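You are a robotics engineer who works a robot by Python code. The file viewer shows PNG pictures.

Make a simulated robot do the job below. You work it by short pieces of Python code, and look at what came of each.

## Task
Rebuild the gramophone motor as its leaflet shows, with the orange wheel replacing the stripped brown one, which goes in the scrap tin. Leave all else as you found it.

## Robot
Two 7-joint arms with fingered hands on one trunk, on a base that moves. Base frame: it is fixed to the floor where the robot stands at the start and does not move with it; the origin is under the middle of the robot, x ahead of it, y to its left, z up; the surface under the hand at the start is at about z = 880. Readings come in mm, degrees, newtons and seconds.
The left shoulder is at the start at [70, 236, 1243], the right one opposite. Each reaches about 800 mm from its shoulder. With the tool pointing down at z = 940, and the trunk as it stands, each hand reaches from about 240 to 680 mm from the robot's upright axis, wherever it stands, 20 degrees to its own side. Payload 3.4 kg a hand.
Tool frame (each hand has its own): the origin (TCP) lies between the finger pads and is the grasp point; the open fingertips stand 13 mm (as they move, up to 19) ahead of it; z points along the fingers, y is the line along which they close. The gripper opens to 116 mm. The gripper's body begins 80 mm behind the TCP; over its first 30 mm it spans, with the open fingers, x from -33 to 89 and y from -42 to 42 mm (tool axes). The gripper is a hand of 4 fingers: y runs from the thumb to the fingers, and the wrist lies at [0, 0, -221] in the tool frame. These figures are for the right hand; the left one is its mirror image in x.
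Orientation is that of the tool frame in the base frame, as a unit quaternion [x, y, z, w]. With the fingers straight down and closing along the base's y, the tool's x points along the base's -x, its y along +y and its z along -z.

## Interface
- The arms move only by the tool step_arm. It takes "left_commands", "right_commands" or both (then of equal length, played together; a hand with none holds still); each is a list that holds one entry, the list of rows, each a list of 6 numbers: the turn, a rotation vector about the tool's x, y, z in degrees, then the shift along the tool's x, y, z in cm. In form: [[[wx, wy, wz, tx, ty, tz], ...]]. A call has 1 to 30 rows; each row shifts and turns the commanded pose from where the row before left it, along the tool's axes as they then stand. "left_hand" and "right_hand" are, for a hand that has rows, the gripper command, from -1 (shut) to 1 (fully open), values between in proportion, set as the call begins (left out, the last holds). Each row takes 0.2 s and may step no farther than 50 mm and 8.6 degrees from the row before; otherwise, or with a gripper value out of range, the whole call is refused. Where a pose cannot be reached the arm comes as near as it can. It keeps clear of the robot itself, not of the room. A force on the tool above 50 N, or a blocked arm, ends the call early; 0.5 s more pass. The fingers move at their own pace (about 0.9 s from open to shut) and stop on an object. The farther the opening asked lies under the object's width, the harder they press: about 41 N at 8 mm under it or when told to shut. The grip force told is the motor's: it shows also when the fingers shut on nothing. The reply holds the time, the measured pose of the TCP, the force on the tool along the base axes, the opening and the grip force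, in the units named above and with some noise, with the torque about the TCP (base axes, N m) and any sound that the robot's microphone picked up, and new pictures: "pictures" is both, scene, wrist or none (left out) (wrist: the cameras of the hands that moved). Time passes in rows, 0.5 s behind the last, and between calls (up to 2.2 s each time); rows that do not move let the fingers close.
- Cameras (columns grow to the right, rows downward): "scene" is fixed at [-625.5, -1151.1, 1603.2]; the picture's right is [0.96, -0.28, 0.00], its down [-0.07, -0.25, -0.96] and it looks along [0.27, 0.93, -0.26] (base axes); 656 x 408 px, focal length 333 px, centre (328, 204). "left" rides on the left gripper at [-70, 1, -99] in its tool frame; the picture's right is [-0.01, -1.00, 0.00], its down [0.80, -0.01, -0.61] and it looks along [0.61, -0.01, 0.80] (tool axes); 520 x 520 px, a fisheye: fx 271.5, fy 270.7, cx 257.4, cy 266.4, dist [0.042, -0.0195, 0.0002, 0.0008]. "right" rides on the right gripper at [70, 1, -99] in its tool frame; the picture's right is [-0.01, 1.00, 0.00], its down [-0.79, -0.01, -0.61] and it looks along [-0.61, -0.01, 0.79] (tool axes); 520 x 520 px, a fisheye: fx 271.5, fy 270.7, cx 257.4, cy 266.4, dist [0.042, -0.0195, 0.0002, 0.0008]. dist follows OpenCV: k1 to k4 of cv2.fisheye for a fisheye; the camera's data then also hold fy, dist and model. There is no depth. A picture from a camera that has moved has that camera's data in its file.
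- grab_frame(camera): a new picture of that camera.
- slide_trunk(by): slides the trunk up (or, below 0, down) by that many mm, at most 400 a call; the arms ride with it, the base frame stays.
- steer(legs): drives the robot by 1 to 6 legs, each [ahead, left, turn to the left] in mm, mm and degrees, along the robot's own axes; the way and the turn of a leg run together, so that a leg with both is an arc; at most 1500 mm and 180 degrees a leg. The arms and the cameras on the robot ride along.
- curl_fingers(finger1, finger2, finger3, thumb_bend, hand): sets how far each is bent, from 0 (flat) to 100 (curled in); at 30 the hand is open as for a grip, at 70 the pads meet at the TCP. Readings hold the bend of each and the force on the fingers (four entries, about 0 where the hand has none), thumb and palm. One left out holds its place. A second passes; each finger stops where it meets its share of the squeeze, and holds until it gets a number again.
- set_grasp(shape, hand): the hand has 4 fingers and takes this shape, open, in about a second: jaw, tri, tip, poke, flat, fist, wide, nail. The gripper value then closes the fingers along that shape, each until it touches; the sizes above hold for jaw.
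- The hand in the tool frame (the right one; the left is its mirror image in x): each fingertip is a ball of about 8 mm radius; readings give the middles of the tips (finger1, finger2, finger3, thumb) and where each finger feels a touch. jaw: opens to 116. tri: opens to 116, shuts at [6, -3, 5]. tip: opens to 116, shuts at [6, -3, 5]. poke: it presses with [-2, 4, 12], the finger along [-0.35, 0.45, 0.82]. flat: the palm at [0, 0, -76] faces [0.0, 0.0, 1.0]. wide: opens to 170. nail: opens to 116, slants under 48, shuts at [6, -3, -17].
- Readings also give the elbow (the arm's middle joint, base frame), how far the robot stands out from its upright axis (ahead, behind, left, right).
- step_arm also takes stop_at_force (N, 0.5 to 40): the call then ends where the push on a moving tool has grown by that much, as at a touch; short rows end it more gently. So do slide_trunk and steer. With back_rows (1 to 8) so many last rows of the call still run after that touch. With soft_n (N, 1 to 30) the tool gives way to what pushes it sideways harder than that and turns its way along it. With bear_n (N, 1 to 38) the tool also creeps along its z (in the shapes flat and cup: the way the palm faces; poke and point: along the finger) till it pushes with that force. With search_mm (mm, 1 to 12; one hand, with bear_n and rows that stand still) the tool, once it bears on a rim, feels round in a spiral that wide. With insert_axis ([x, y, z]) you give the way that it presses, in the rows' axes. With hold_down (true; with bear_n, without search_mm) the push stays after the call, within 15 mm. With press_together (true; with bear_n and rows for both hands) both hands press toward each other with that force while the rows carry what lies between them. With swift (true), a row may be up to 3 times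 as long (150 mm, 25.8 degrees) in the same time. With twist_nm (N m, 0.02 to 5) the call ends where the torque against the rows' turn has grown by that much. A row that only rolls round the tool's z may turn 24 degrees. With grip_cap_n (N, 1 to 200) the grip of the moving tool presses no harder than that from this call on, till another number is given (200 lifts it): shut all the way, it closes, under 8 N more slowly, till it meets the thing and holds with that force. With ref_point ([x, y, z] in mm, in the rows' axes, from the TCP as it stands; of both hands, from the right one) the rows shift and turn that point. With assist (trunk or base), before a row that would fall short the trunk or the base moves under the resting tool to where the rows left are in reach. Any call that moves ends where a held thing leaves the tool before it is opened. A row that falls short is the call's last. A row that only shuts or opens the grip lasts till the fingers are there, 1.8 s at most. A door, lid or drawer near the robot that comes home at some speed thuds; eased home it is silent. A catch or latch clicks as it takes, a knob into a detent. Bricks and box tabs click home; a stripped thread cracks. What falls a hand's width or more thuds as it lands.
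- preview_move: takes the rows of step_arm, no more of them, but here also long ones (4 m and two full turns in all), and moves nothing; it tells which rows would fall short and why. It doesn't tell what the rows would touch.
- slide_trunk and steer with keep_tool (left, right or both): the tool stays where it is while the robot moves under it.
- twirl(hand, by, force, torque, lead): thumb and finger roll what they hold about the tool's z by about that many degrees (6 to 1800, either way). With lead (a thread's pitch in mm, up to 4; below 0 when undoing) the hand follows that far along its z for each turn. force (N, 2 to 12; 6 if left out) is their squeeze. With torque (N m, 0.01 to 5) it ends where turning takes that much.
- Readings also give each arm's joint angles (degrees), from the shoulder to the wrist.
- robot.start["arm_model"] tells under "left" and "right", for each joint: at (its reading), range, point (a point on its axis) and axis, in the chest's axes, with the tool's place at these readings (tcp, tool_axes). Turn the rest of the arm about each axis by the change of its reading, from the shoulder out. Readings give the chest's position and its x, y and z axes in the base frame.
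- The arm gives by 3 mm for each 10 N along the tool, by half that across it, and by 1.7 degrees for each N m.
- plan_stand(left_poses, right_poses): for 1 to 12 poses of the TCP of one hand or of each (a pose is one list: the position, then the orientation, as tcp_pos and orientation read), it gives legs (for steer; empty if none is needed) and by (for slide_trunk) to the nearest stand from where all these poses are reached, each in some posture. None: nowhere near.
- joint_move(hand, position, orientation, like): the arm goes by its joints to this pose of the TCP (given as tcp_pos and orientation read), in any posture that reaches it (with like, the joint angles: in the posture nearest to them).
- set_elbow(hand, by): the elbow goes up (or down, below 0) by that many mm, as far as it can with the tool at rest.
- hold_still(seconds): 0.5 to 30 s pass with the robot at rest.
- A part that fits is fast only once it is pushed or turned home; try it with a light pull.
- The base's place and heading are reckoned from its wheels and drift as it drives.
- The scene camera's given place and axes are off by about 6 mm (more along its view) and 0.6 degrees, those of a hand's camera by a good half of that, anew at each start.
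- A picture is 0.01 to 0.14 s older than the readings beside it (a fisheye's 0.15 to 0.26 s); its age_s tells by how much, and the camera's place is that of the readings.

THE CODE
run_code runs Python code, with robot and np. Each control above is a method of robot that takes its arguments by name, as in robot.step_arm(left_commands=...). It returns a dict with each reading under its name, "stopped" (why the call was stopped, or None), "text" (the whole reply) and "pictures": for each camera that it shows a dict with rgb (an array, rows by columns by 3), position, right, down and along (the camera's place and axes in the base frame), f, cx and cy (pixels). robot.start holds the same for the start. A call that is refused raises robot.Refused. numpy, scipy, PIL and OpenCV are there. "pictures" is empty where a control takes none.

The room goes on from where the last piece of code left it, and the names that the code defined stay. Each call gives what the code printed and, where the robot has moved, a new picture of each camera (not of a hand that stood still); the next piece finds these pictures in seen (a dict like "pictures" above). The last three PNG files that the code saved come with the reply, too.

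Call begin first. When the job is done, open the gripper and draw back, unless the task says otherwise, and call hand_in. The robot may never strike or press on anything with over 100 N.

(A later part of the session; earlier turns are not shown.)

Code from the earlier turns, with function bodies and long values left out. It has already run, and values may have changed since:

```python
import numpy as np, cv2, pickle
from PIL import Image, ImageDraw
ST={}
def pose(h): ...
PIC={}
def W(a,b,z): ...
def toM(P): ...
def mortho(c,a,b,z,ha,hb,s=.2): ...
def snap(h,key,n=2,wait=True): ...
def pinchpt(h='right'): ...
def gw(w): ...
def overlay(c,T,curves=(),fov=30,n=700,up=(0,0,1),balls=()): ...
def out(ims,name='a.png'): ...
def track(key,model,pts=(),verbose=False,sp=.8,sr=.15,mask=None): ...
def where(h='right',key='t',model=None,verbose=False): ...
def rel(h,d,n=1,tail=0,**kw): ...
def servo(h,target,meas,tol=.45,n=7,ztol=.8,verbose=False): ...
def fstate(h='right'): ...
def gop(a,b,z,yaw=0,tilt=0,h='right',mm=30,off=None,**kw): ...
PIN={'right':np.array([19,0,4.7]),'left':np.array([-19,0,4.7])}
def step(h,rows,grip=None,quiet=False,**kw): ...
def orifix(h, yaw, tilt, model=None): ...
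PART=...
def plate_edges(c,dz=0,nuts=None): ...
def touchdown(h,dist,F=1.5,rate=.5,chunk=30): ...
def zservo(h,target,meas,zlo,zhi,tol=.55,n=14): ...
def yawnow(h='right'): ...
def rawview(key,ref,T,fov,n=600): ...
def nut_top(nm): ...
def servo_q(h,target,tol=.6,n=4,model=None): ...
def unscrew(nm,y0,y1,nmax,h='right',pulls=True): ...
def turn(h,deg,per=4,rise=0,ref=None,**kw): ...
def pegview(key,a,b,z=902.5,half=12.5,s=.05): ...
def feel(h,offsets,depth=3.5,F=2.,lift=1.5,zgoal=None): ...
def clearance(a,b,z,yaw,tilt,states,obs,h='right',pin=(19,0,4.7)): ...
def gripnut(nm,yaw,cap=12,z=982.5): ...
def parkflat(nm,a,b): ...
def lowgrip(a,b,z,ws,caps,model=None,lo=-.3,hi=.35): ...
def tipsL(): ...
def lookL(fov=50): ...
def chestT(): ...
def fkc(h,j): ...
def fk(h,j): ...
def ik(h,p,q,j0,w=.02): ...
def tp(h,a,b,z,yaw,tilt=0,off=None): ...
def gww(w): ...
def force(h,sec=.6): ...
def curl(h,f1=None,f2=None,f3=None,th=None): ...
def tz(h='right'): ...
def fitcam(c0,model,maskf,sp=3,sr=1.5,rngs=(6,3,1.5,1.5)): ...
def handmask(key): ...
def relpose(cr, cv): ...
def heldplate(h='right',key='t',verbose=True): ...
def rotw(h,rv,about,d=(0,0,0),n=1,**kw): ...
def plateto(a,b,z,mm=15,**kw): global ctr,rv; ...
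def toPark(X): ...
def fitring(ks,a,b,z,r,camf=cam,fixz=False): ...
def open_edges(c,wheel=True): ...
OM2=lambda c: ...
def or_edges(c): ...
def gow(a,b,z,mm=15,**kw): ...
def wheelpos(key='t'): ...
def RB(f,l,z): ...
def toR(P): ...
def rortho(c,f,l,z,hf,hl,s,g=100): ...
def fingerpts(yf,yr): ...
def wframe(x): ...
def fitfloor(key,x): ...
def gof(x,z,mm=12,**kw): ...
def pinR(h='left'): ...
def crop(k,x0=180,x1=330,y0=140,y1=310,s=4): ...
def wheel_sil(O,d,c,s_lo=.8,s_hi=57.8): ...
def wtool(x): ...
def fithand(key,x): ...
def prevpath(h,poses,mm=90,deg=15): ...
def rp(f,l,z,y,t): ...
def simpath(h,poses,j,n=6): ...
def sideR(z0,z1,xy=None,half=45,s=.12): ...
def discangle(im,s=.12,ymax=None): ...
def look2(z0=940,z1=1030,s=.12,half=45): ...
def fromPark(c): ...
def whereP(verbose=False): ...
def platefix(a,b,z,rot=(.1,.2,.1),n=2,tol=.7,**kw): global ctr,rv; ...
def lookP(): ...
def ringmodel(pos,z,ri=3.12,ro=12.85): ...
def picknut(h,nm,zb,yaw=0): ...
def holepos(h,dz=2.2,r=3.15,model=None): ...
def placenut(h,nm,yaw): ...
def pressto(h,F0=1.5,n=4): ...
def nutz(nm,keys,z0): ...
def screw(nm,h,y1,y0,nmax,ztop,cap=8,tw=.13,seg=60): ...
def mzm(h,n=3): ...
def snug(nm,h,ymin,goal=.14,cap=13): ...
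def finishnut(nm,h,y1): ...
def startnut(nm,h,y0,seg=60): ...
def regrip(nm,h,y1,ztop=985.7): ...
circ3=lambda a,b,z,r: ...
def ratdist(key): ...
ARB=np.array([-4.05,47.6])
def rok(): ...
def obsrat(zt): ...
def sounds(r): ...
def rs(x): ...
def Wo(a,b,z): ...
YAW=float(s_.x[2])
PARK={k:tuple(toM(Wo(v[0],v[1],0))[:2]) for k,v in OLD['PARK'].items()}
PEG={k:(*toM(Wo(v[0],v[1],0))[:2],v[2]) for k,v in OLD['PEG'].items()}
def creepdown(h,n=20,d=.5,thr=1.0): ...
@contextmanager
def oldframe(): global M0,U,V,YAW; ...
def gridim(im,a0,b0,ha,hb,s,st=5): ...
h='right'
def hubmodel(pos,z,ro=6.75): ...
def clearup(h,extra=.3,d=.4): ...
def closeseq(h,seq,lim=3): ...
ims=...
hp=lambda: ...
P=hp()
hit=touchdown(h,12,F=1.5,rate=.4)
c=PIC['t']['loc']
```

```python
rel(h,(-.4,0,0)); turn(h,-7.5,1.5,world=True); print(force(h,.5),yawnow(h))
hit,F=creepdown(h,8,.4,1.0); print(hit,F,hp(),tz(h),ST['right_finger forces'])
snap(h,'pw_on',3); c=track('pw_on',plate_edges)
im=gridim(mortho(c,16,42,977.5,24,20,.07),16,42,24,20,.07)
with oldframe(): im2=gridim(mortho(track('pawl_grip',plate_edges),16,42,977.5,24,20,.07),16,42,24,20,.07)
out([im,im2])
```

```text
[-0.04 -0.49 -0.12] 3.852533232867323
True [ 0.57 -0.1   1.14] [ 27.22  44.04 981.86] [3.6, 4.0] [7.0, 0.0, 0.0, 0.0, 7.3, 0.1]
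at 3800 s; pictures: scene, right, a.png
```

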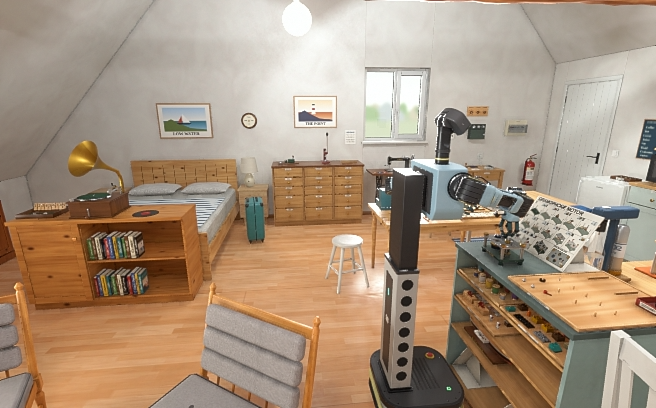

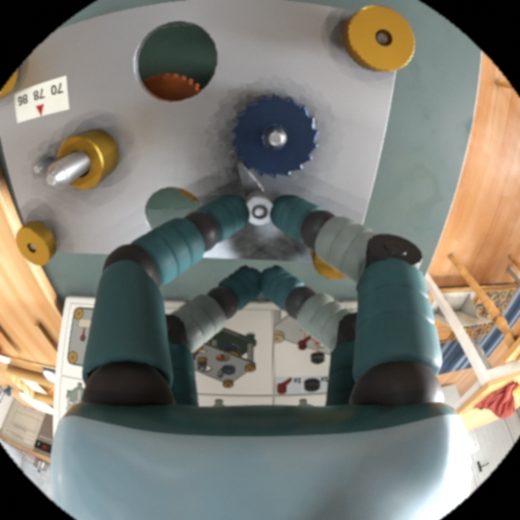

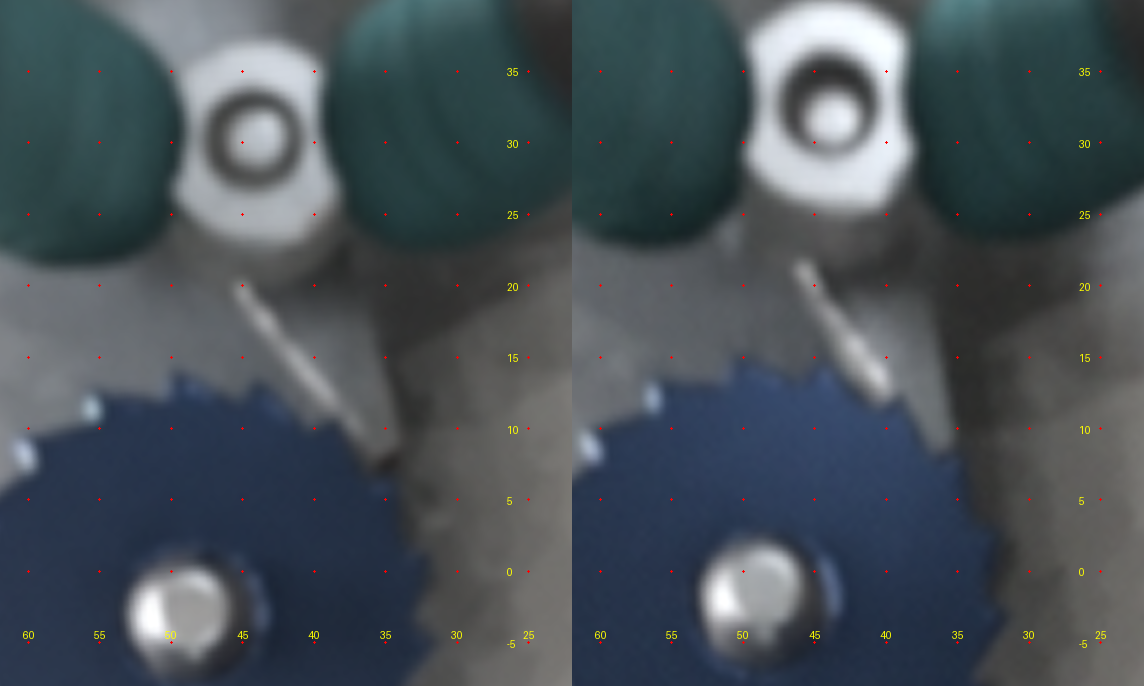

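```python
for i in range(6):
    rel(h,(0,0,-.45)); F=force(h,.5); print(F,tz(h),where(h)[0])
    if F[2]>4.5 or np.hypot(F[0],F[1])>3: break
print('pull')
for i in range(9):
    rel(h,(0,0,.45)); F=force(h,.5); P=where(h)[0]; print(F,tz(h),P)
    if F[2]<-1.8 or P[2]>983.6: break
```

```text
[ 0.24 -0.03  1.04] [4.0, 5.0] [ 26.78  44.22 981.95]
[-0.01 -0.03  2.31] [4.2, 3.7] [ 26.69  43.85 981.91]
[ 0.28 -0.43  2.1 ] [4.1, 4.5] [ 26.74  43.89 981.85]
[ 0.66 -0.44  3.68] [3.9, 4.7] [ 26.93  44.03 981.39]
[ 0.56 -0.87  3.41] [3.8, 4.5] [ 26.92  44.04 981.4 ]
[ 0.74 -0.19  3.75] [4.6, 4.5] [ 26.93  44.04 981.38]
pull
[ 0.9  -0.65  2.98] [4.2, 4.0] [ 26.93  44.04 981.38]
[0.52 0.16 2.48] [4.1, 4.2] [ 27.04  43.46 981.49]
[-0.48  0.61  2.28] [3.9, 3.5] [ 26.9   43.4  981.44]
[-0.28 -0.18  0.88] [3.9, 3.8] [ 27.1   43.08 982.13]
[ 0.26 -0.12 -0.38] [4.1, 3.6] [ 27.15  43.41 982.47]
[0.36 0.51 0.22] [4.4, 3.9] [ 27.19  43.36 982.47]
[ 1.16 -0.22  0.03] [4.1, 3.1] [ 26.77  43.63 982.58]
[ 0.61 -0.16 -0.27] [3.9, 4.2] [ 26.97  43.88 982.77]
[ 0.57 -0.49 -0.42] [3.9, 3.8] [ 27.22  44.08 982.96]
at 3821 s; pictures: scene
```

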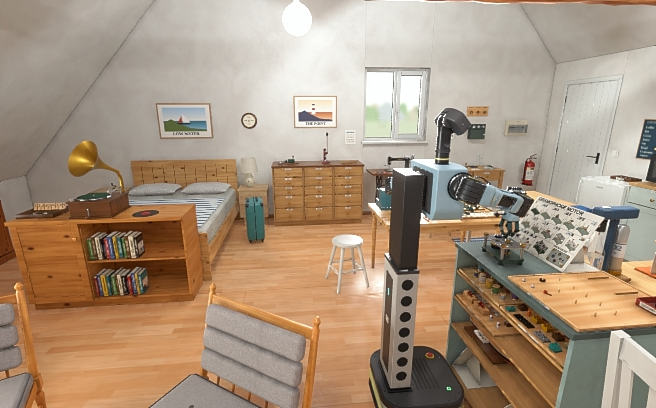

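```python
hit,F=creepdown(h,10,.4,1.0); print(hit,F,hp(),yawnow(h))
rel(h,(0,0,.3)); step(h,[[0]*6]*2,grip=gw(22),quiet=True,grip_cap_n=6); print(force(h,.5)); rel(h,(0,0,16),3,tail=1)
snap(h,'pw_rel',3); c=track('pw_rel',plate_edges)
im=gridim(mortho(c,16,42,977.5,24,20,.07),16,42,24,20,.07)
print(fitring(['pw_rel'],*PART['pawl'],984,3.25,camf=lambda k:PIC[k]['loc'],fixz=True))
step(h,[[0]*6]*2,grip=gw(0),quiet=True,grip_cap_n=6); fstate(h); snap(h,'t',2); c=track('t',plate_edges)
out([im,overlay(c,W(*PART['pawl'],990),[],fov=28,n=im.shape[0])])
```

```text
True [ 0.64 -0.18  1.51] [ 27.36  44.07 981.72] 3.7383132732219977
[-0.11 -0.14 -0.22]
(array([ 26.99,  43.77, 984.  ,   3.38]), 0.03, 33)
  w 0.0 g 6.5 ff [0.1, 0.0, 0.0, 0.0, 0.1, 0.1] tips [[19.0, 7.8, 3.9], [-18.5, 6.5, 4.9], [-18.8, -6.1, 4.9], [18.3, -4.9, 4.7]] {}
at 3832 s; pictures: scene, right, a.png
```

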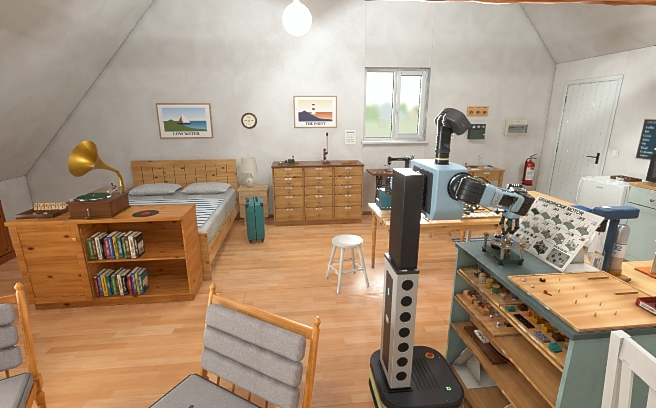

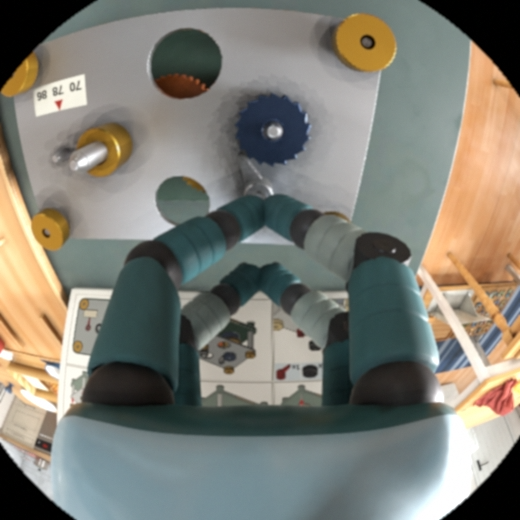

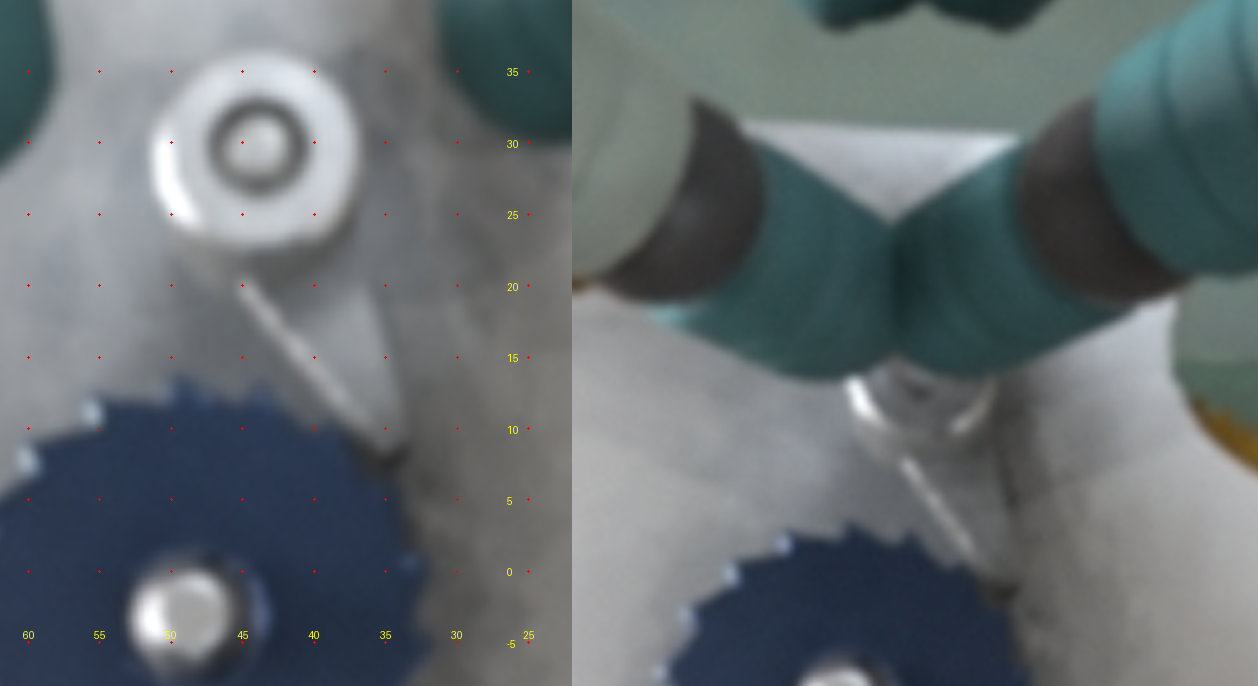

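```python
yw=np.radians(yawnow(h)); ly=np.array([-np.sin(yw),np.cos(yw)])
tips=np.array(ST['right_fingertips']); print(tips)
# finger1 (on the -b side in the picture) : tool y
yv=toM(pose(h)[0]+pose(h)[1].apply([0,1,0]))-toM(pose(h)[0]); print('tool y in motor frame',yv)
tgt=np.array([26.95,43.9])-yv[:2]*(7.5+2.9-5.0)
print(servo_q(h,(*tgt,995.5),n=4,tol=.4))
hit,F=creepdown(h,14,.45,1.0); print(hit,F,where(h)[0],ST['right_touch'] if 'right_touch' in ST else None)
if hit:
    for i in range(10):
        r=rel(h,(0,0,-.6)); F=force(h,.5); print(F,where(h)[0],ST['right_finger forces'],sounds(r))
        if F[2]>11.5 or np.hypot(F[0],F[1])>4: break
c=PIC['t']['loc']; out([overlay(c,W(*PART['pawl'],985),[],fov=28,n=600)])
rel(h,(0,0,12),3)
```

```text
[[ 19.    7.8   3.9]
 [-18.5   6.5   4.9]
 [-18.8  -6.1   4.9]
 [ 18.3  -4.    4.6]]
tool y in motor frame [-0.07  1.    0.  ]
[ 0.11  0.09 -0.63]
True [-0.67  0.8   3.94] [ 27.13  39.48 993.02] None
[-0.68  0.3   3.88] [ 27.1   39.46 993.03] [0.1, 0.1, 0.1, 0.1, 0.0, 0.0] []
[0.08 1.   4.25] [ 26.98  39.31 993.04] [0.1, 0.0, 0.1, 0.1, 0.0, 0.0] []
[0.93 1.73 6.46] [ 26.96  39.37 992.92] [0.0, 0.0, 0.1, 0.0, 0.0, 0.1] []
[1.12 2.3  8.23] [ 26.96  39.6  992.68] [0.0, 0.1, 0.0, 0.0, 0.1, 0.0] []
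[1.38 2.36 8.77] [ 26.93  39.72 992.64] [0.0, 0.1, 0.1, 0.0, 0.0, 0.0] []
[1.34 2.09 8.41] [ 26.94  39.71 992.64] [0.0, 0.0, 0.0, 0.1, 0.0, 0.0] []
[ 1.15  1.91 10.44] [ 26.07  39.35 992.12] [0.0, 0.0, 0.1, 0.0, 0.0, 0.0] []
[ 1.53  2.09 12.73] [ 26.08  39.66 991.88] [0.0, 0.0, 0.0, 0.1, 0.1, 0.0] []
at 3858 s; pictures: scene, right, a.png
```

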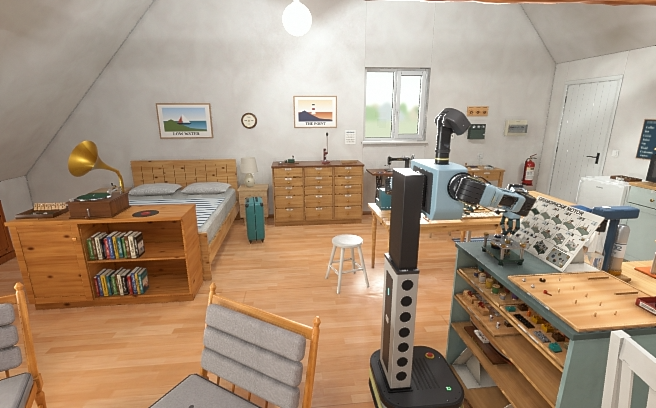

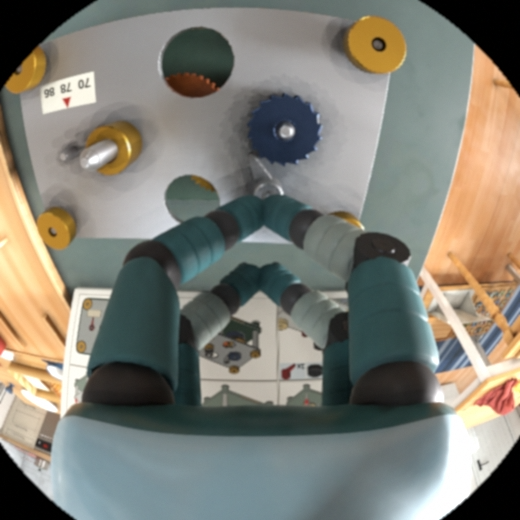

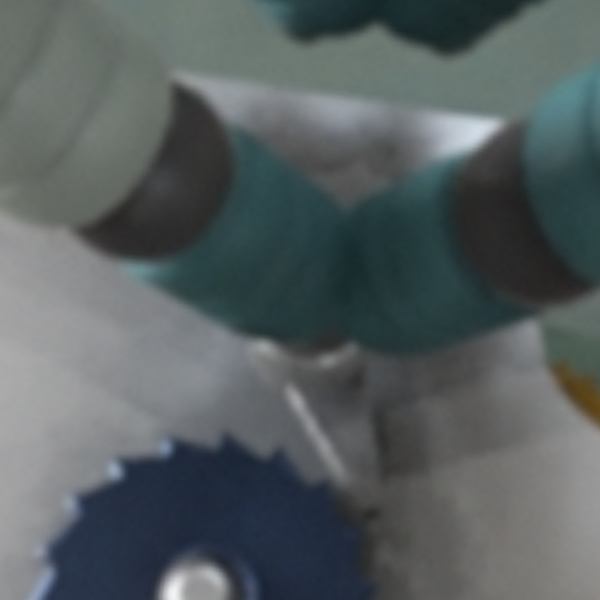

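```python
step(h,[[0]*6]*2,grip=gw(22),quiet=True,grip_cap_n=6)
PP=(26.9,44.0)
print(servo_q(h,(*PP,986),n=4,tol=.4))
P=zservo(h,(*PP,982.0),lambda:where(h)[0],981.75,982.35,tol=.5,n=10)
good=closeseq(h,((13,5),(9,5),(6.5,7)))
if good:
    for i in range(8):
        rel(h,(0,0,.45)); F=force(h,.5); P=where(h)[0]; print(F,tz(h),P)
        if F[2]<-1.8 or P[2]>984: break
snap(h,'t',2); c=track('t',plate_edges); out([gridim(mortho(c,16,42,977.5,24,20,.07),16,42,24,20,.07)])
```

```text
[ 0.23  0.06 -0.68]
zservo 2 [ 26.86  44.32 981.95] Fz -0.5
13 [ 0.03 -0.07  1.02]
  w 13.4 g 0.0 ff [0.1, 0.0, 0.0, 0.0, 0.0, 0.0] tips [[19.0, 15.1, 5.8], [-19.1, 15.2, 4.0], [-19.2, -14.8, 4.4], [17.8, -14.1, 3.8]] {}
9 [-0.05 -0.2  -0.39]
  w 10.2 g 5.9 ff [3.8, 0.0, 0.0, 0.0, 3.8, 0.0] tips [[19.5, 11.6, 5.4], [-19.1, 7.1, 1.8], [-19.0, -8.3, 2.6], [17.9, -12.5, 3.5]] {'right_touch': [[18.5, 5.3, 4.1], None, None, [18.6, -6.7, 3.8]]}
6.5 [ 0.01 -0.1  -0.03]
  w 9.4 g 7.2 ff [6.4, 0.0, 0.0, 0.1, 6.4, 0.0] tips [[19.5, 11.6, 3.7], [-19.6, 5.7, 2.1], [-18.9, -6.5, 0.9], [17.9, -11.9, 4.2]] {'right_touch': [[17.9, 5.7, 3.3], None, None, [20.1, -7.3, 3.9]]}
[ 0.11 -0.14 -0.05] [2.9, 3.9] [ 26.59  44.54 982.62]
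[ 1.19  0.08 -0.17] [4.0, 3.6] [ 26.31  44.05 982.9 ]
[ 0.37 -0.68 -0.28] [3.9, 4.0] [ 26.57  44.34 984.14]
at 3875 s; pictures: scene, right, a.png
```

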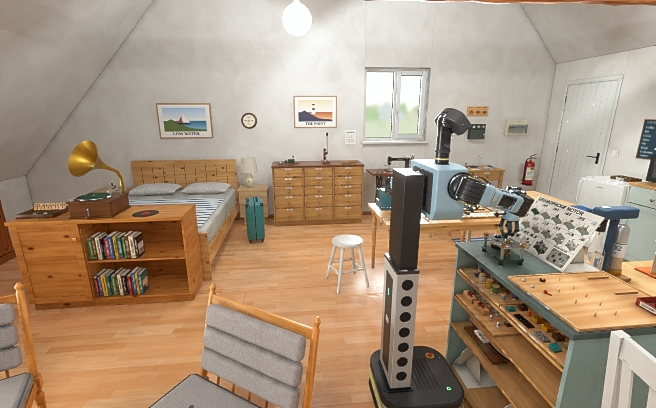

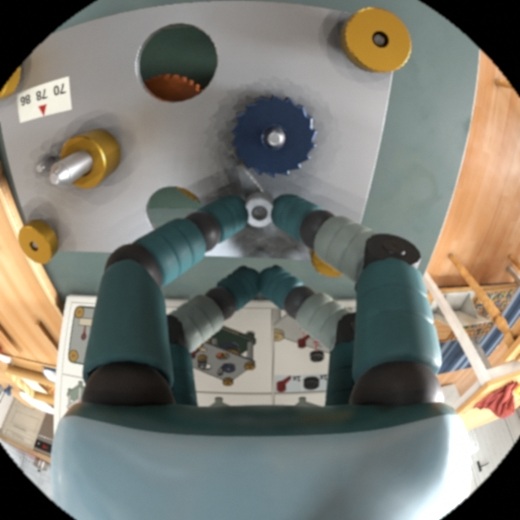

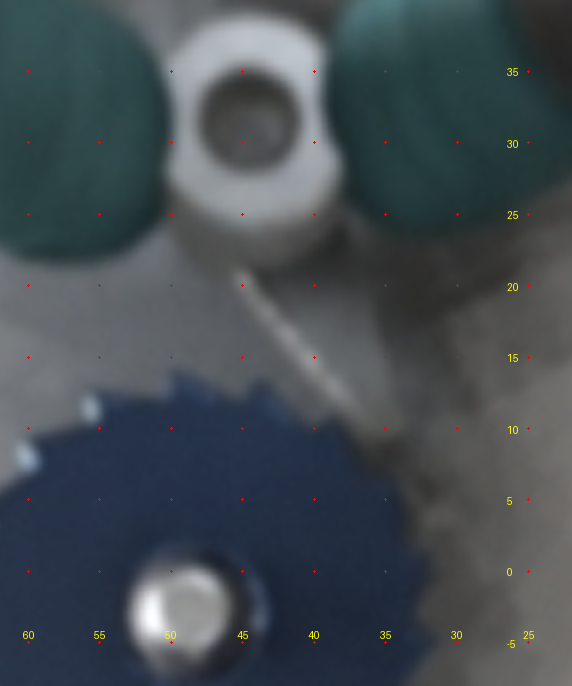

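```python
hit,F=creepdown(h,10,.4,1.0); print(hit,F,hp(),yawnow(h))
rel(h,(0,0,.3)); step(h,[[0]*6]*2,grip=gw(22),quiet=True,grip_cap_n=6); print(force(h,.5)); rel(h,(0,0,18),3,tail=1)
rel(h,(30,0,0),2); snap(h,'pw_done',3); c=track('pw_done',plate_edges)
im=gridim(mortho(c,16,42,977.5,24,20,.07),16,42,24,20,.07)
rel(h,(0,0,40),3); step(h,[[0]*6],grip=gw(36),quiet=True)
CL=PEG['N1'][:2]; gop(40,-150,1045,0,0,h=h); gop(*CL,1040,0,0,h=h); gop(*CL,935,0,0,h=h,mm=20); c1=snap(h,'cl0',2)
rel(h,(42,0,0),2); c2=snap(h,'cl1',2); rel(h,(-42,0,0),2)
out([im,gridim(mortho(c1,*CL,899.3,24,20,.07),*CL,24,20,.07),gridim(mortho(c2,*CL,899.3,24,20,.07),*CL,24,20,.07)])
Image.fromarray(np.hstack([cv2.resize(PIC[k]['rgb'][120:300,170:350],None,fx=4,fy=4,interpolation=cv2.INTER_CUBIC) for k in('collar_grip','collar_parked')])).save('b.png')
```

```text
True [ 0.43  0.48 15.51] [ 25.77  44.91 987.06] 3.9670251935178555
[ 0.02 -0.23  0.29]
at 3897 s; pictures: scene, right, a.png, b.png
```

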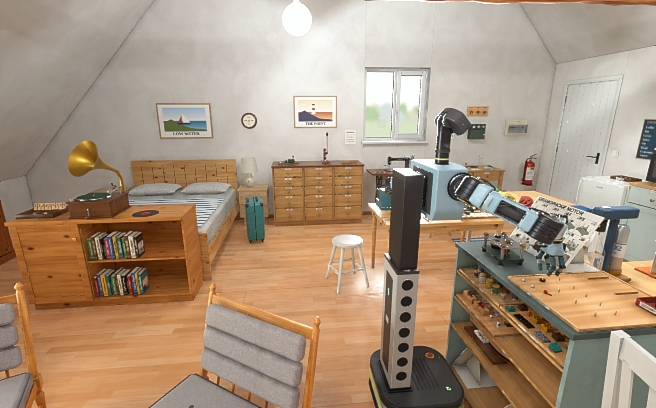

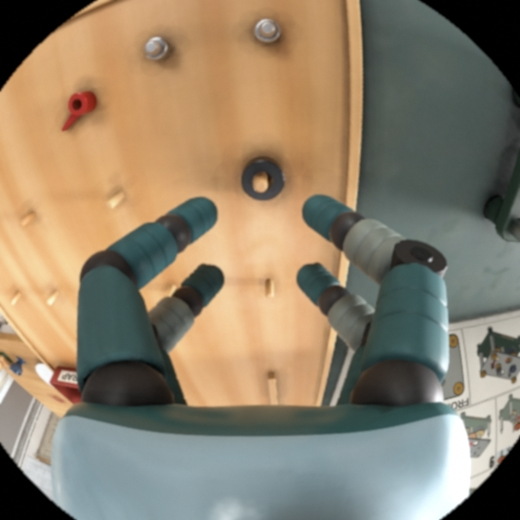

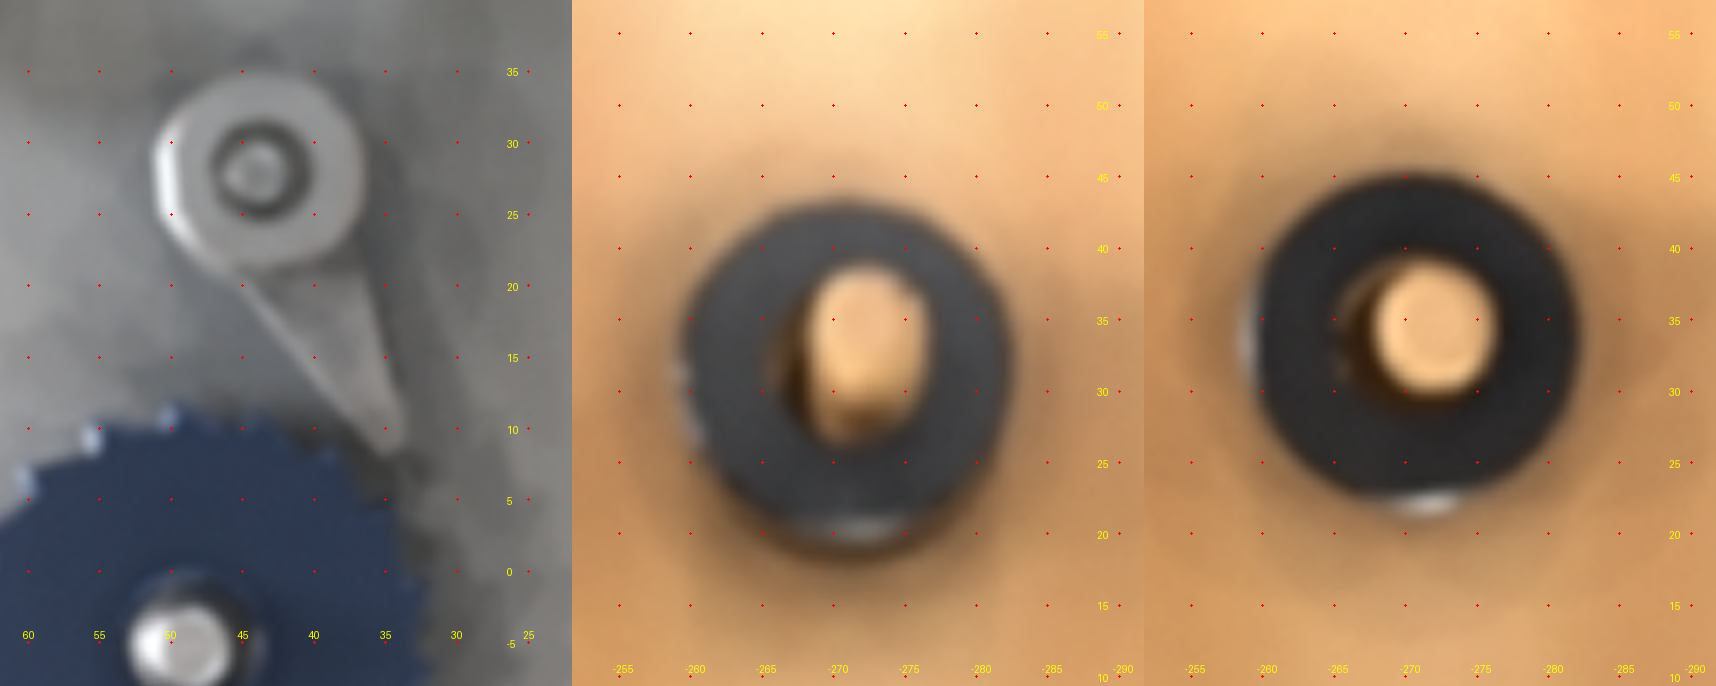

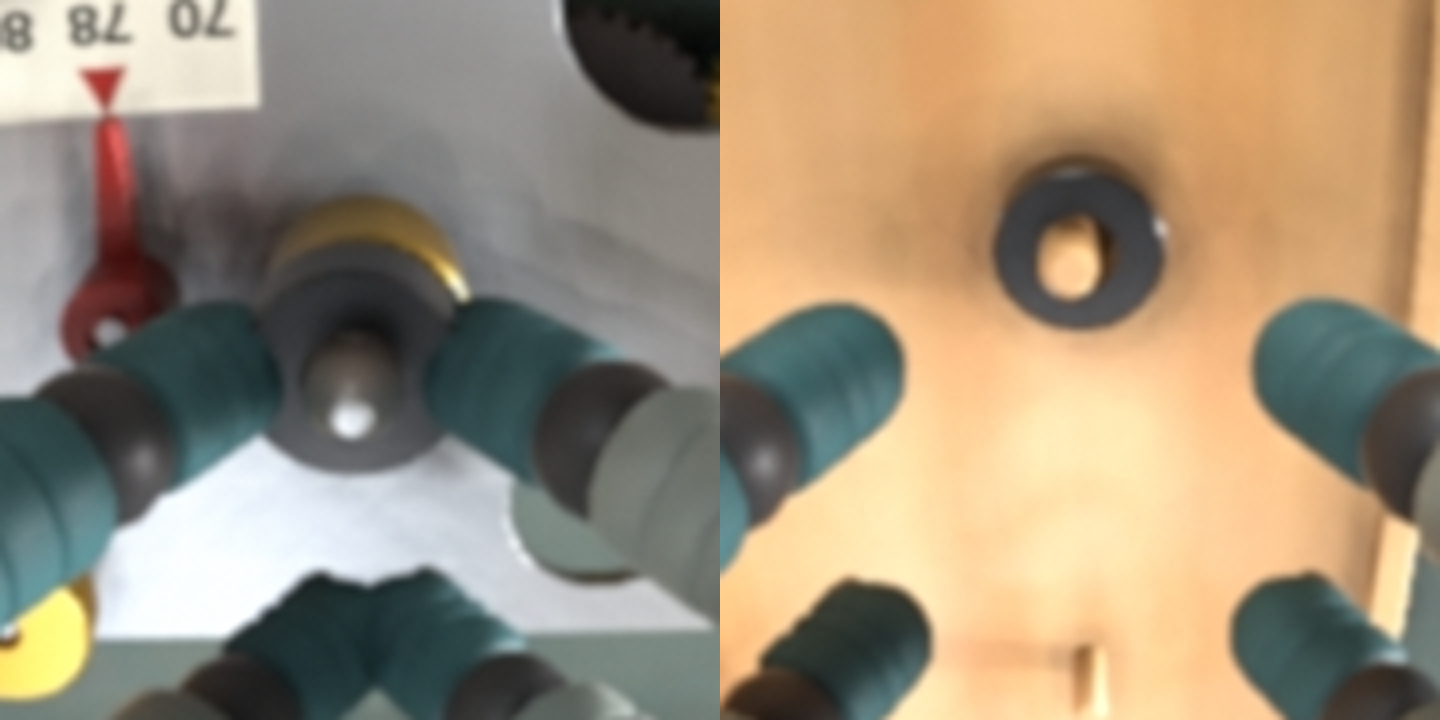

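```python
with oldframe():
    for k in('lever_grip','lever_held','lever_parked'):
        p,q=PIC[k]['tcp']; x=q.apply([-1,0,0]); z=q.apply([0,0,1]); print(k,toM(p+q.apply(PIN['right'])),'yaw',(np.degrees(np.arctan2(x[1],x[0]))-YAW)%360,'tilt',np.degrees(np.arccos(-z[2])),np.round(PIC[k]['tips'],1).tolist())
out([PIC[k]['rgb'] for k in('lever_grip','lever_held','lever_parked')])
obs={n:(*PART[n],12.9,985.7) for n in ('NR','FR')}; obs.update(bush=(3,-31.1,11.7,989),spindle=(3,-31.1,5,1008.5))
for tilt in(0,6,12,18):
    print('tilt',tilt)
    for yaw in(215,220,225,230,235,240,245,295,300,305,310,315,320):
        z=981.8 if tilt==0 else 982.4
        print('  ',yaw,clearance(4,-60.9,z,yaw,tilt,[(12.5,7)],obs),clearance(4,-60.9,z,yaw,tilt,[(17,7)],obs),clearance(4,-60.9,z,yaw,tilt,[(17,17)],obs),clearance(4,-60.9,z,yaw,tilt,[(12.5,66),(17,66)],obs))
```

```text
lever_grip [  4.08 -60.15 981.37] yaw 224.8496069370467 tilt 3.0731714000079684 [[18.9, 12.3, 4.6], [-19.5, 6.1, 1.6], [-19.8, -6.7, 2.1], [17.9, -12.0, 4.0]]
lever_held [   4.    -60.66 1037.93] yaw 359.667934206776 tilt 2.9532780010138686 [[18.9, 12.3, 4.6], [-19.1, 7.1, 2.0], [-19.8, -6.7, 2.1], [18.1, -13.2, 3.9]]
lever_parked [ -34.61 -371.41  923.6 ] yaw 0.1802657702927224 tilt 1.9665419005191722 [[19.2, 19.5, 4.4], [-18.8, 19.4, 4.2], [-18.3, -19.4, 4.1], [17.8, -19.7, 3.1]]
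tilt 0
   215 (np.float64(-3.7), 'NR') (np.float64(-3.7), 'NR') (np.float64(-3.3), 'bush') (np.float64(-3.3), 'bush')
   220 (np.float64(-3.9), 'NR') (np.float64(-3.9), 'NR') (np.float64(-5.0), 'NR') (np.float64(-1.4), 'bush')
   225 (np.float64(-3.7), 'NR') (np.float64(-3.7), 'NR') (np.float64(-6.6), 'NR') (np.float64(0.4), 'bush')
   230 (np.float64(-2.6), 'NR') (np.float64(-2.6), 'NR') (np.float64(-7.2), 'NR') (np.float64(2.3), 'bush')
   235 (np.float64(-1.0), 'NR') (np.float64(-1.0), 'NR') (np.float64(-6.5), 'NR') (np.float64(3.9), 'bush')
   240 (np.float64(0.7), 'NR') (np.float64(0.7), 'NR') (np.float64(-5.0), 'NR') (np.float64(5.2), 'FR')
   245 (np.float64(2.9), 'NR') (np.float64(2.9), 'NR') (np.float64(-3.5), 'NR') (np.float64(5.2), 'FR')
   295 (np.float64(-2.8), 'FR') (np.float64(-2.8), 'FR') (np.float64(-8.1), 'FR') (np.float64(7.7), 'bush')
   300 (np.float64(-5.2), 'FR') (np.float64(-5.2), 'FR') (np.float64(-8.1), 'FR') (np.float64(6.5), 'bush')
   305 (np.float64(-6.7), 'FR') (np.float64(-6.7), 'FR') (np.float64(-8.1), 'FR') (np.float64(5.1), 'bush')
   310 (np.float64(-8.1), 'FR') (np.float64(-8.1), 'FR') (np.float64(-8.1), 'FR') (np.float64(3.6), 'bush')
   315 (np.float64(-8.1), 'FR') (np.float64(-8.1), 'FR') (np.float64(-8.1), 'FR') (np.float64(1.9), 'bush')
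   320 (np.float64(-8.1), 'FR') (np.float64(-8.1), 'FR') (np.float64(-8.1), 'FR') (np.float64(0.0), 'bush')
tilt 6
   215 (np.float64(-3.0), 'bush') (np.float64(-4.0), 'bush') (np.float64(-4.0), 'bush') (np.float64(-4.0), 'bush')
   220 (np.float64(-2.0), 'NR') (np.float64(-2.1), 'bush') (np.float64(-4.7), 'NR') (np.float64(-2.1), 'bush')
   225 (np.float64(-1.1), 'NR') (np.float64(-1.1), 'NR') (np.float64(-5.7), 'NR') (np.float64(-0.3), 'bush')
   230 (np.float64(0.4), 'NR') (np.float64(0.4), 'NR') (np.float64(-5.6), 'NR') (np.float64(1.6), 'bush')
   235 (np.float64(2.1), 'NR') (np.float64(2.1), 'NR') (np.float64(-4.4), 'NR') (np.float64(3.2), 'bush')
   240 (np.float64(4.0), 'NR') (np.float64(4.0), 'NR') (np.float64(-2.6), 'NR') (np.float64(4.8), 'bush')
   245 (np.float64(6.0), 'NR') (np.float64(5.5), 'FR') (np.float64(-0.7), 'NR') (np.float64(5.5), 'FR')
   295 (np.float64(0.4), 'FR') (np.float64(0.4), 'FR') (np.float64(-7.1), 'FR') (np.float64(7.5), 'bush')
   300 (np.float64(-2.1), 'FR') (np.float64(-2.1), 'FR') (np.float64(-7.3), 'FR') (np.float64(6.0), 'bush')
   305 (np.float64(-3.9), 'FR') (np.float64(-3.9), 'FR') (np.float64(-7.3), 'FR') (np.float64(4.4), 'bush')
   310 (np.float64(-6.4), 'FR') (np.float64(-6.4), 'FR') (np.float64(-7.3), 'FR') (np.float64(2.9), 'bush')
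   315 (np.float64(-7.3), 'FR') (np.float64(-7.3), 'FR') (np.float64(-7.3), 'FR') (np.float64(1.2), 'bush')
   320 (np.float64(-7.3), 'FR') (np.float64(-7.3), 'FR') (np.float64(-7.3), 'FR') (np.float64(-0.7), 'bush')
tilt 12
   215 (np.float64(-3.8), 'bush') (np.float64(-4.7), 'bush') (np.float64(-4.7), 'bush') (np.float64(-4.7), 'bush')
   220 (np.float64(-2.5), 'bush') (np.float64(-2.8), 'bush') (np.float64(-2.8), 'bush') (np.float64(-2.8), 'bush')
   225 (np.float64(-1.0), 'bush') (np.float64(-1.0), 'bush') (np.float64(-2.6), 'NR') (np.float64(-1.0), 'bush')
   230 (np.float64(0.7), 'bush') (np.float64(0.9), 'bush') (np.float64(-2.6), 'NR') (np.float64(0.7), 'bush')
   235 (np.float64(2.3), 'bush') (np.float64(2.8), 'bush') (np.float64(-1.9), 'NR') (np.float64(2.3), 'bush')
   240 (np.float64(4.0), 'bush') (np.float64(4.7), 'bush') (np.float64(-0.5), 'NR') (np.float64(4.0), 'bush')
   245 (np.float64(5.6), 'bush') (np.float64(5.5), 'FR') (np.float64(1.7), 'NR') (np.float64(5.5), 'FR')
   295 (np.float64(2.8), 'FR') (np.float64(2.8), 'FR') (np.float64(-3.4), 'FR') (np.float64(6.8), 'bush')
   300 (np.float64(0.7), 'FR') (np.float64(0.7), 'FR') (np.float64(-3.4), 'FR') (np.float64(5.3), 'bush')
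   305 (np.float64(-1.6), 'FR') (np.float64(-1.6), 'FR') (np.float64(-3.4), 'FR') (np.float64(3.6), 'bush')
   310 (np.float64(-3.1), 'FR') (np.float64(-3.1), 'FR') (np.float64(-3.4), 'FR') (np.float64(1.9), 'bush')
   315 (np.float64(-3.4), 'FR') (np.float64(-3.4), 'FR') (np.float64(-3.4), 'FR') (np.float64(0.3), 'bush')
   320 (np.float64(-3.4), 'FR') (np.float64(-3.4), 'FR') (np.float64(-3.4), 'FR') (np.float64(-1.4), 'bush')
tilt 18
   215 (np.float64(-4.6), 'bush') (np.float64(-5.4), 'bush') (np.float64(-5.4), 'bush') (np.float64(-5.4), 'bush')
   220 (np.float64(-3.4), 'bush') (np.float64(-3.6), 'bush') (np.float64(-3.6), 'bush') (np.float64(-3.6), 'bush')
   225 (np.float64(-2.0), 'bush') (np.float64(-1.9), 'bush') (np.float64(-1.9), 'bush') (np.float64(-2.0), 'bush')
   230 (np.float64(-0.4), 'bush') (np.float64(0.1), 'bush') (np.float64(0.1), 'bush') (np.float64(-0.4), 'bush')
   235 (np.float64(1.3), 'bush') (np.float64(2.0), 'bush') (np.float64(1.4), 'NR') (np.float64(1.3), 'bush')
   240 (np.float64(3.0), 'bush') (np.float64(4.0), 'bush') (np.float64(1.9), 'NR') (np.float64(3.0), 'bush')
   245 (np.float64(4.7), 'bush') (np.float64(5.5), 'FR') (np.float64(4.2), 'NR') (np.float64(4.7), 'bush')
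   295 (np.float64(5.6), 'FR') (np.float64(5.6), 'FR') (np.float64(-1.0), 'FR') (np.float64(6.1), 'bush')
   300 (np.float64(3.4), 'FR') (np.float64(3.4), 'FR') (np.float64(-1.0), 'FR') (np.float64(4.3), 'bush')
   305 (np.float64(1.5), 'FR') (np.float64(1.5), 'FR') (np.float64(-1.0), 'FR') (np.float64(2.6), 'bush')
   310 (np.float64(-0.1), 'FR') (np.float64(-0.1), 'FR') (np.float64(-1.0), 'FR') (np.float64(0.9), 'bush')
   315 (np.float64(-1.0), 'FR') (np.float64(-1.0), 'FR') (np.float64(-1.0), 'FR') (np.float64(-0.8), 'bush')
   320 (np.float64(-2.3), 'bush') (np.float64(-2.3), 'bush') (np.float64(-2.3), 'bush') (np.float64(-2.3), 'bush')
at 3897 s; pictures: a.png
```

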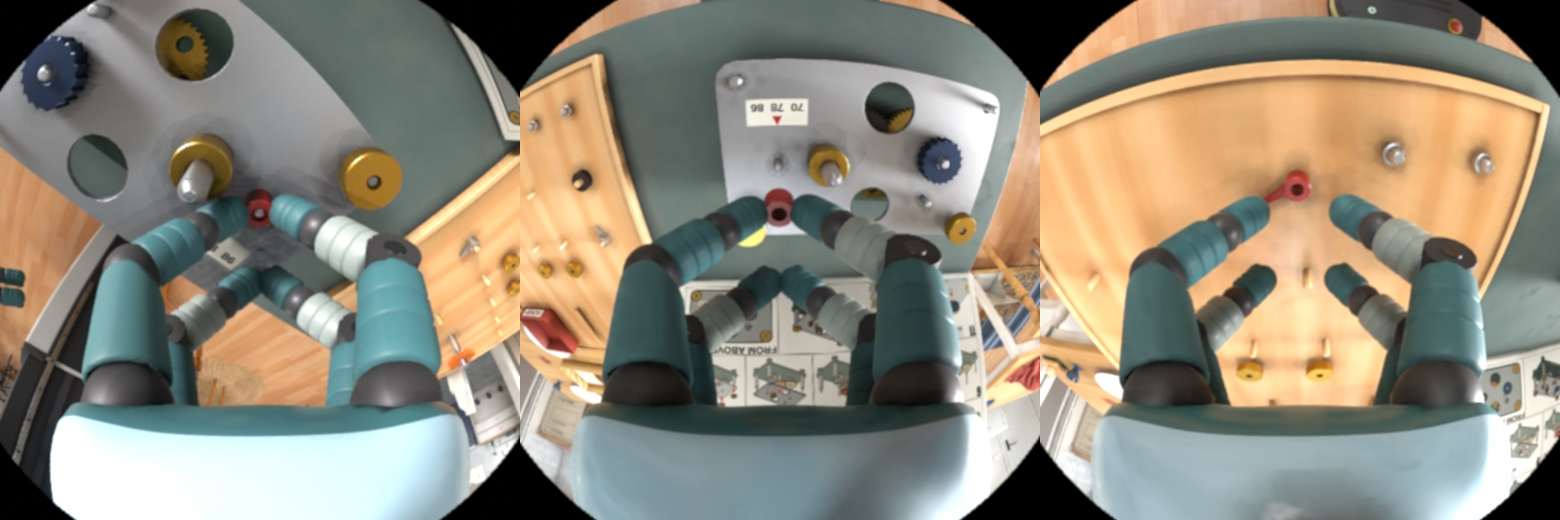

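```python
LV=PARK['lever']
gop(*CL,960,0,0,h=h,mm=20); print(prevpath(h,[tp(h,*LV,960,0),tp(h,*LV,935,65),tp(h,*LV,897,65),tp(h,*LV,1030,65),tp(h,-20,-170,1030,65),tp(h,-20,-170,1030,190),tp(h,-20,-170,1030,310),tp(h,4,-61,1030,310),tp(h,4,-61,982,310),tp(h,4,-61,982,320)],mm=90,deg=25))
gop(*LV,960,0,0,h=h); gop(*LV,925,0,0,h=h,mm=20); c1=snap(h,'lv0',2)
turn(h,65,8,world=True); c2=snap(h,'lv1',2)
rel(h,(45*np.cos(np.radians(65)),45*np.sin(np.radians(65)),0),2); c3=snap(h,'lv2',2); gop(*LV,925,65,0,h=h,mm=20)
ctr=(LV[0]+4,LV[1]-8)
out([gridim(mortho(c,*ctr,899.6,22,22,.08),*ctr,22,22,.08) for c in(c1,c2,c3)])
print({k:np.round(v,1) for k,v in PEG.items()})
```

```text
(25, 'every row is in reach')
{'N1': array([  33.4, -271.7,    3.7]), 'N2': array([  39.6, -361.4,    2.8]), 'N4': array([  49.6, -530.9,    3.5]), 'F1': array([ 113.5, -266.9,    2.4]), 'F2': array([ 118.5, -341.3,    2.4]), 'F3': array([ 122.6, -403.7,    2.4]), 'F4': array([ 126.4, -466.1,    2.4]), 'F5': array([ 130.5, -528.4,    2.4]), 'S1': array([ -46.9, -267.3,    2.8]), 'S2': array([ -43.5, -322.7,    2.8])}
at 3907 s; pictures: scene, right, a.png
```

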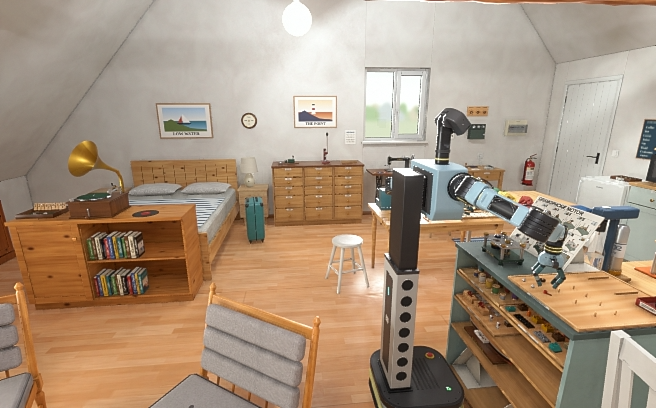

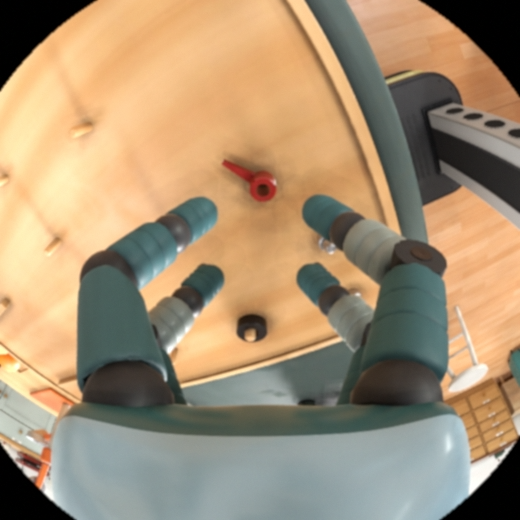

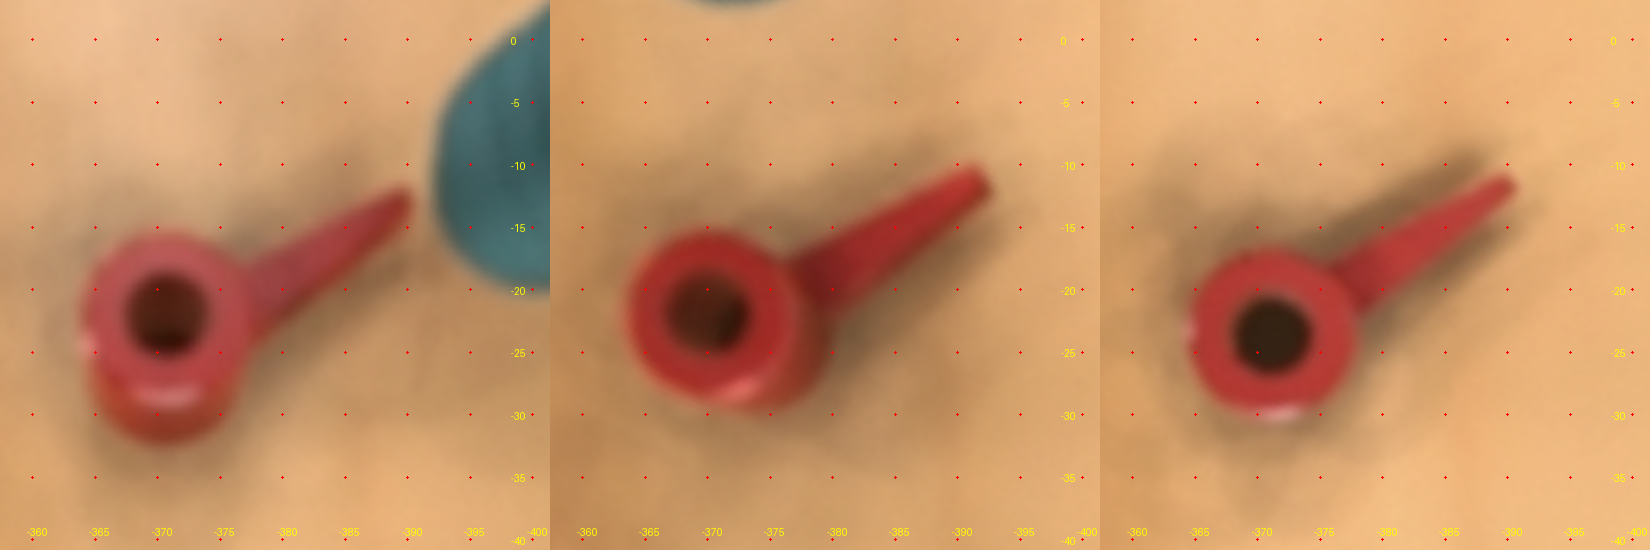

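```python
gop(*LV,945,70,0,h=h,mm=15); step(h,[[0]*6],grip=gw(30),quiet=True,grip_cap_n=12)
curl(h,59,30,24,59); curl(h,59,30,24,59); fstate(h); print(ST['right_bend'])
c=snap(h,'lv3',2)
ctr=(-15,-345); im=Image.fromarray(gridim(mortho(c,*ctr,892,95,60,.2),*ctr,95,60,.2,20)); D=ImageDraw.Draw(im)
q=pose(h)[1]; p0=W(*LV,0)-q.apply(PIN[h])
for t_ in ST['right_fingertips']:
    P=toM(p0+q.apply(t_)); u=(ctr[1]+60-P[1])/.2; v=(ctr[0]+95-P[0])/.2; D.ellipse([u-45,v-45,u+45,v+45],outline=(0,255,0))
im.save('a.png')
for yaw in(302,307,312): print(yaw,[clearance(4,-60.9,981.8,yaw,0,[(f,r_)],obs) for f,r_ in((12.5,66),(18,66),(18,75),(24,75))])
```

```text
w 32.5 g 0.0 ff [0.0, 0.0, 0.0, 0.0, 0.0, 0.0] tips [[19.2, 24.2, 4.6], [-19.0, 54.0, 5.7], [-19.0, -61.4, 5.1], [17.5, -23.5, 4.9]] {}
[59.0, 38.0, 33.0, 59.0]
302 [(np.float64(6.0), 'bush'), (np.float64(6.3), 'bush'), (np.float64(6.3), 'bush'), (np.float64(7.5), 'NR')]
307 [(np.float64(4.5), 'bush'), (np.float64(4.7), 'bush'), (np.float64(4.7), 'bush'), (np.float64(5.6), 'bush')]
312 [(np.float64(3.0), 'bush'), (np.float64(3.0), 'bush'), (np.float64(3.0), 'bush'), (np.float64(3.6), 'bush')]
at 3912 s; pictures: scene, right, a.png
```

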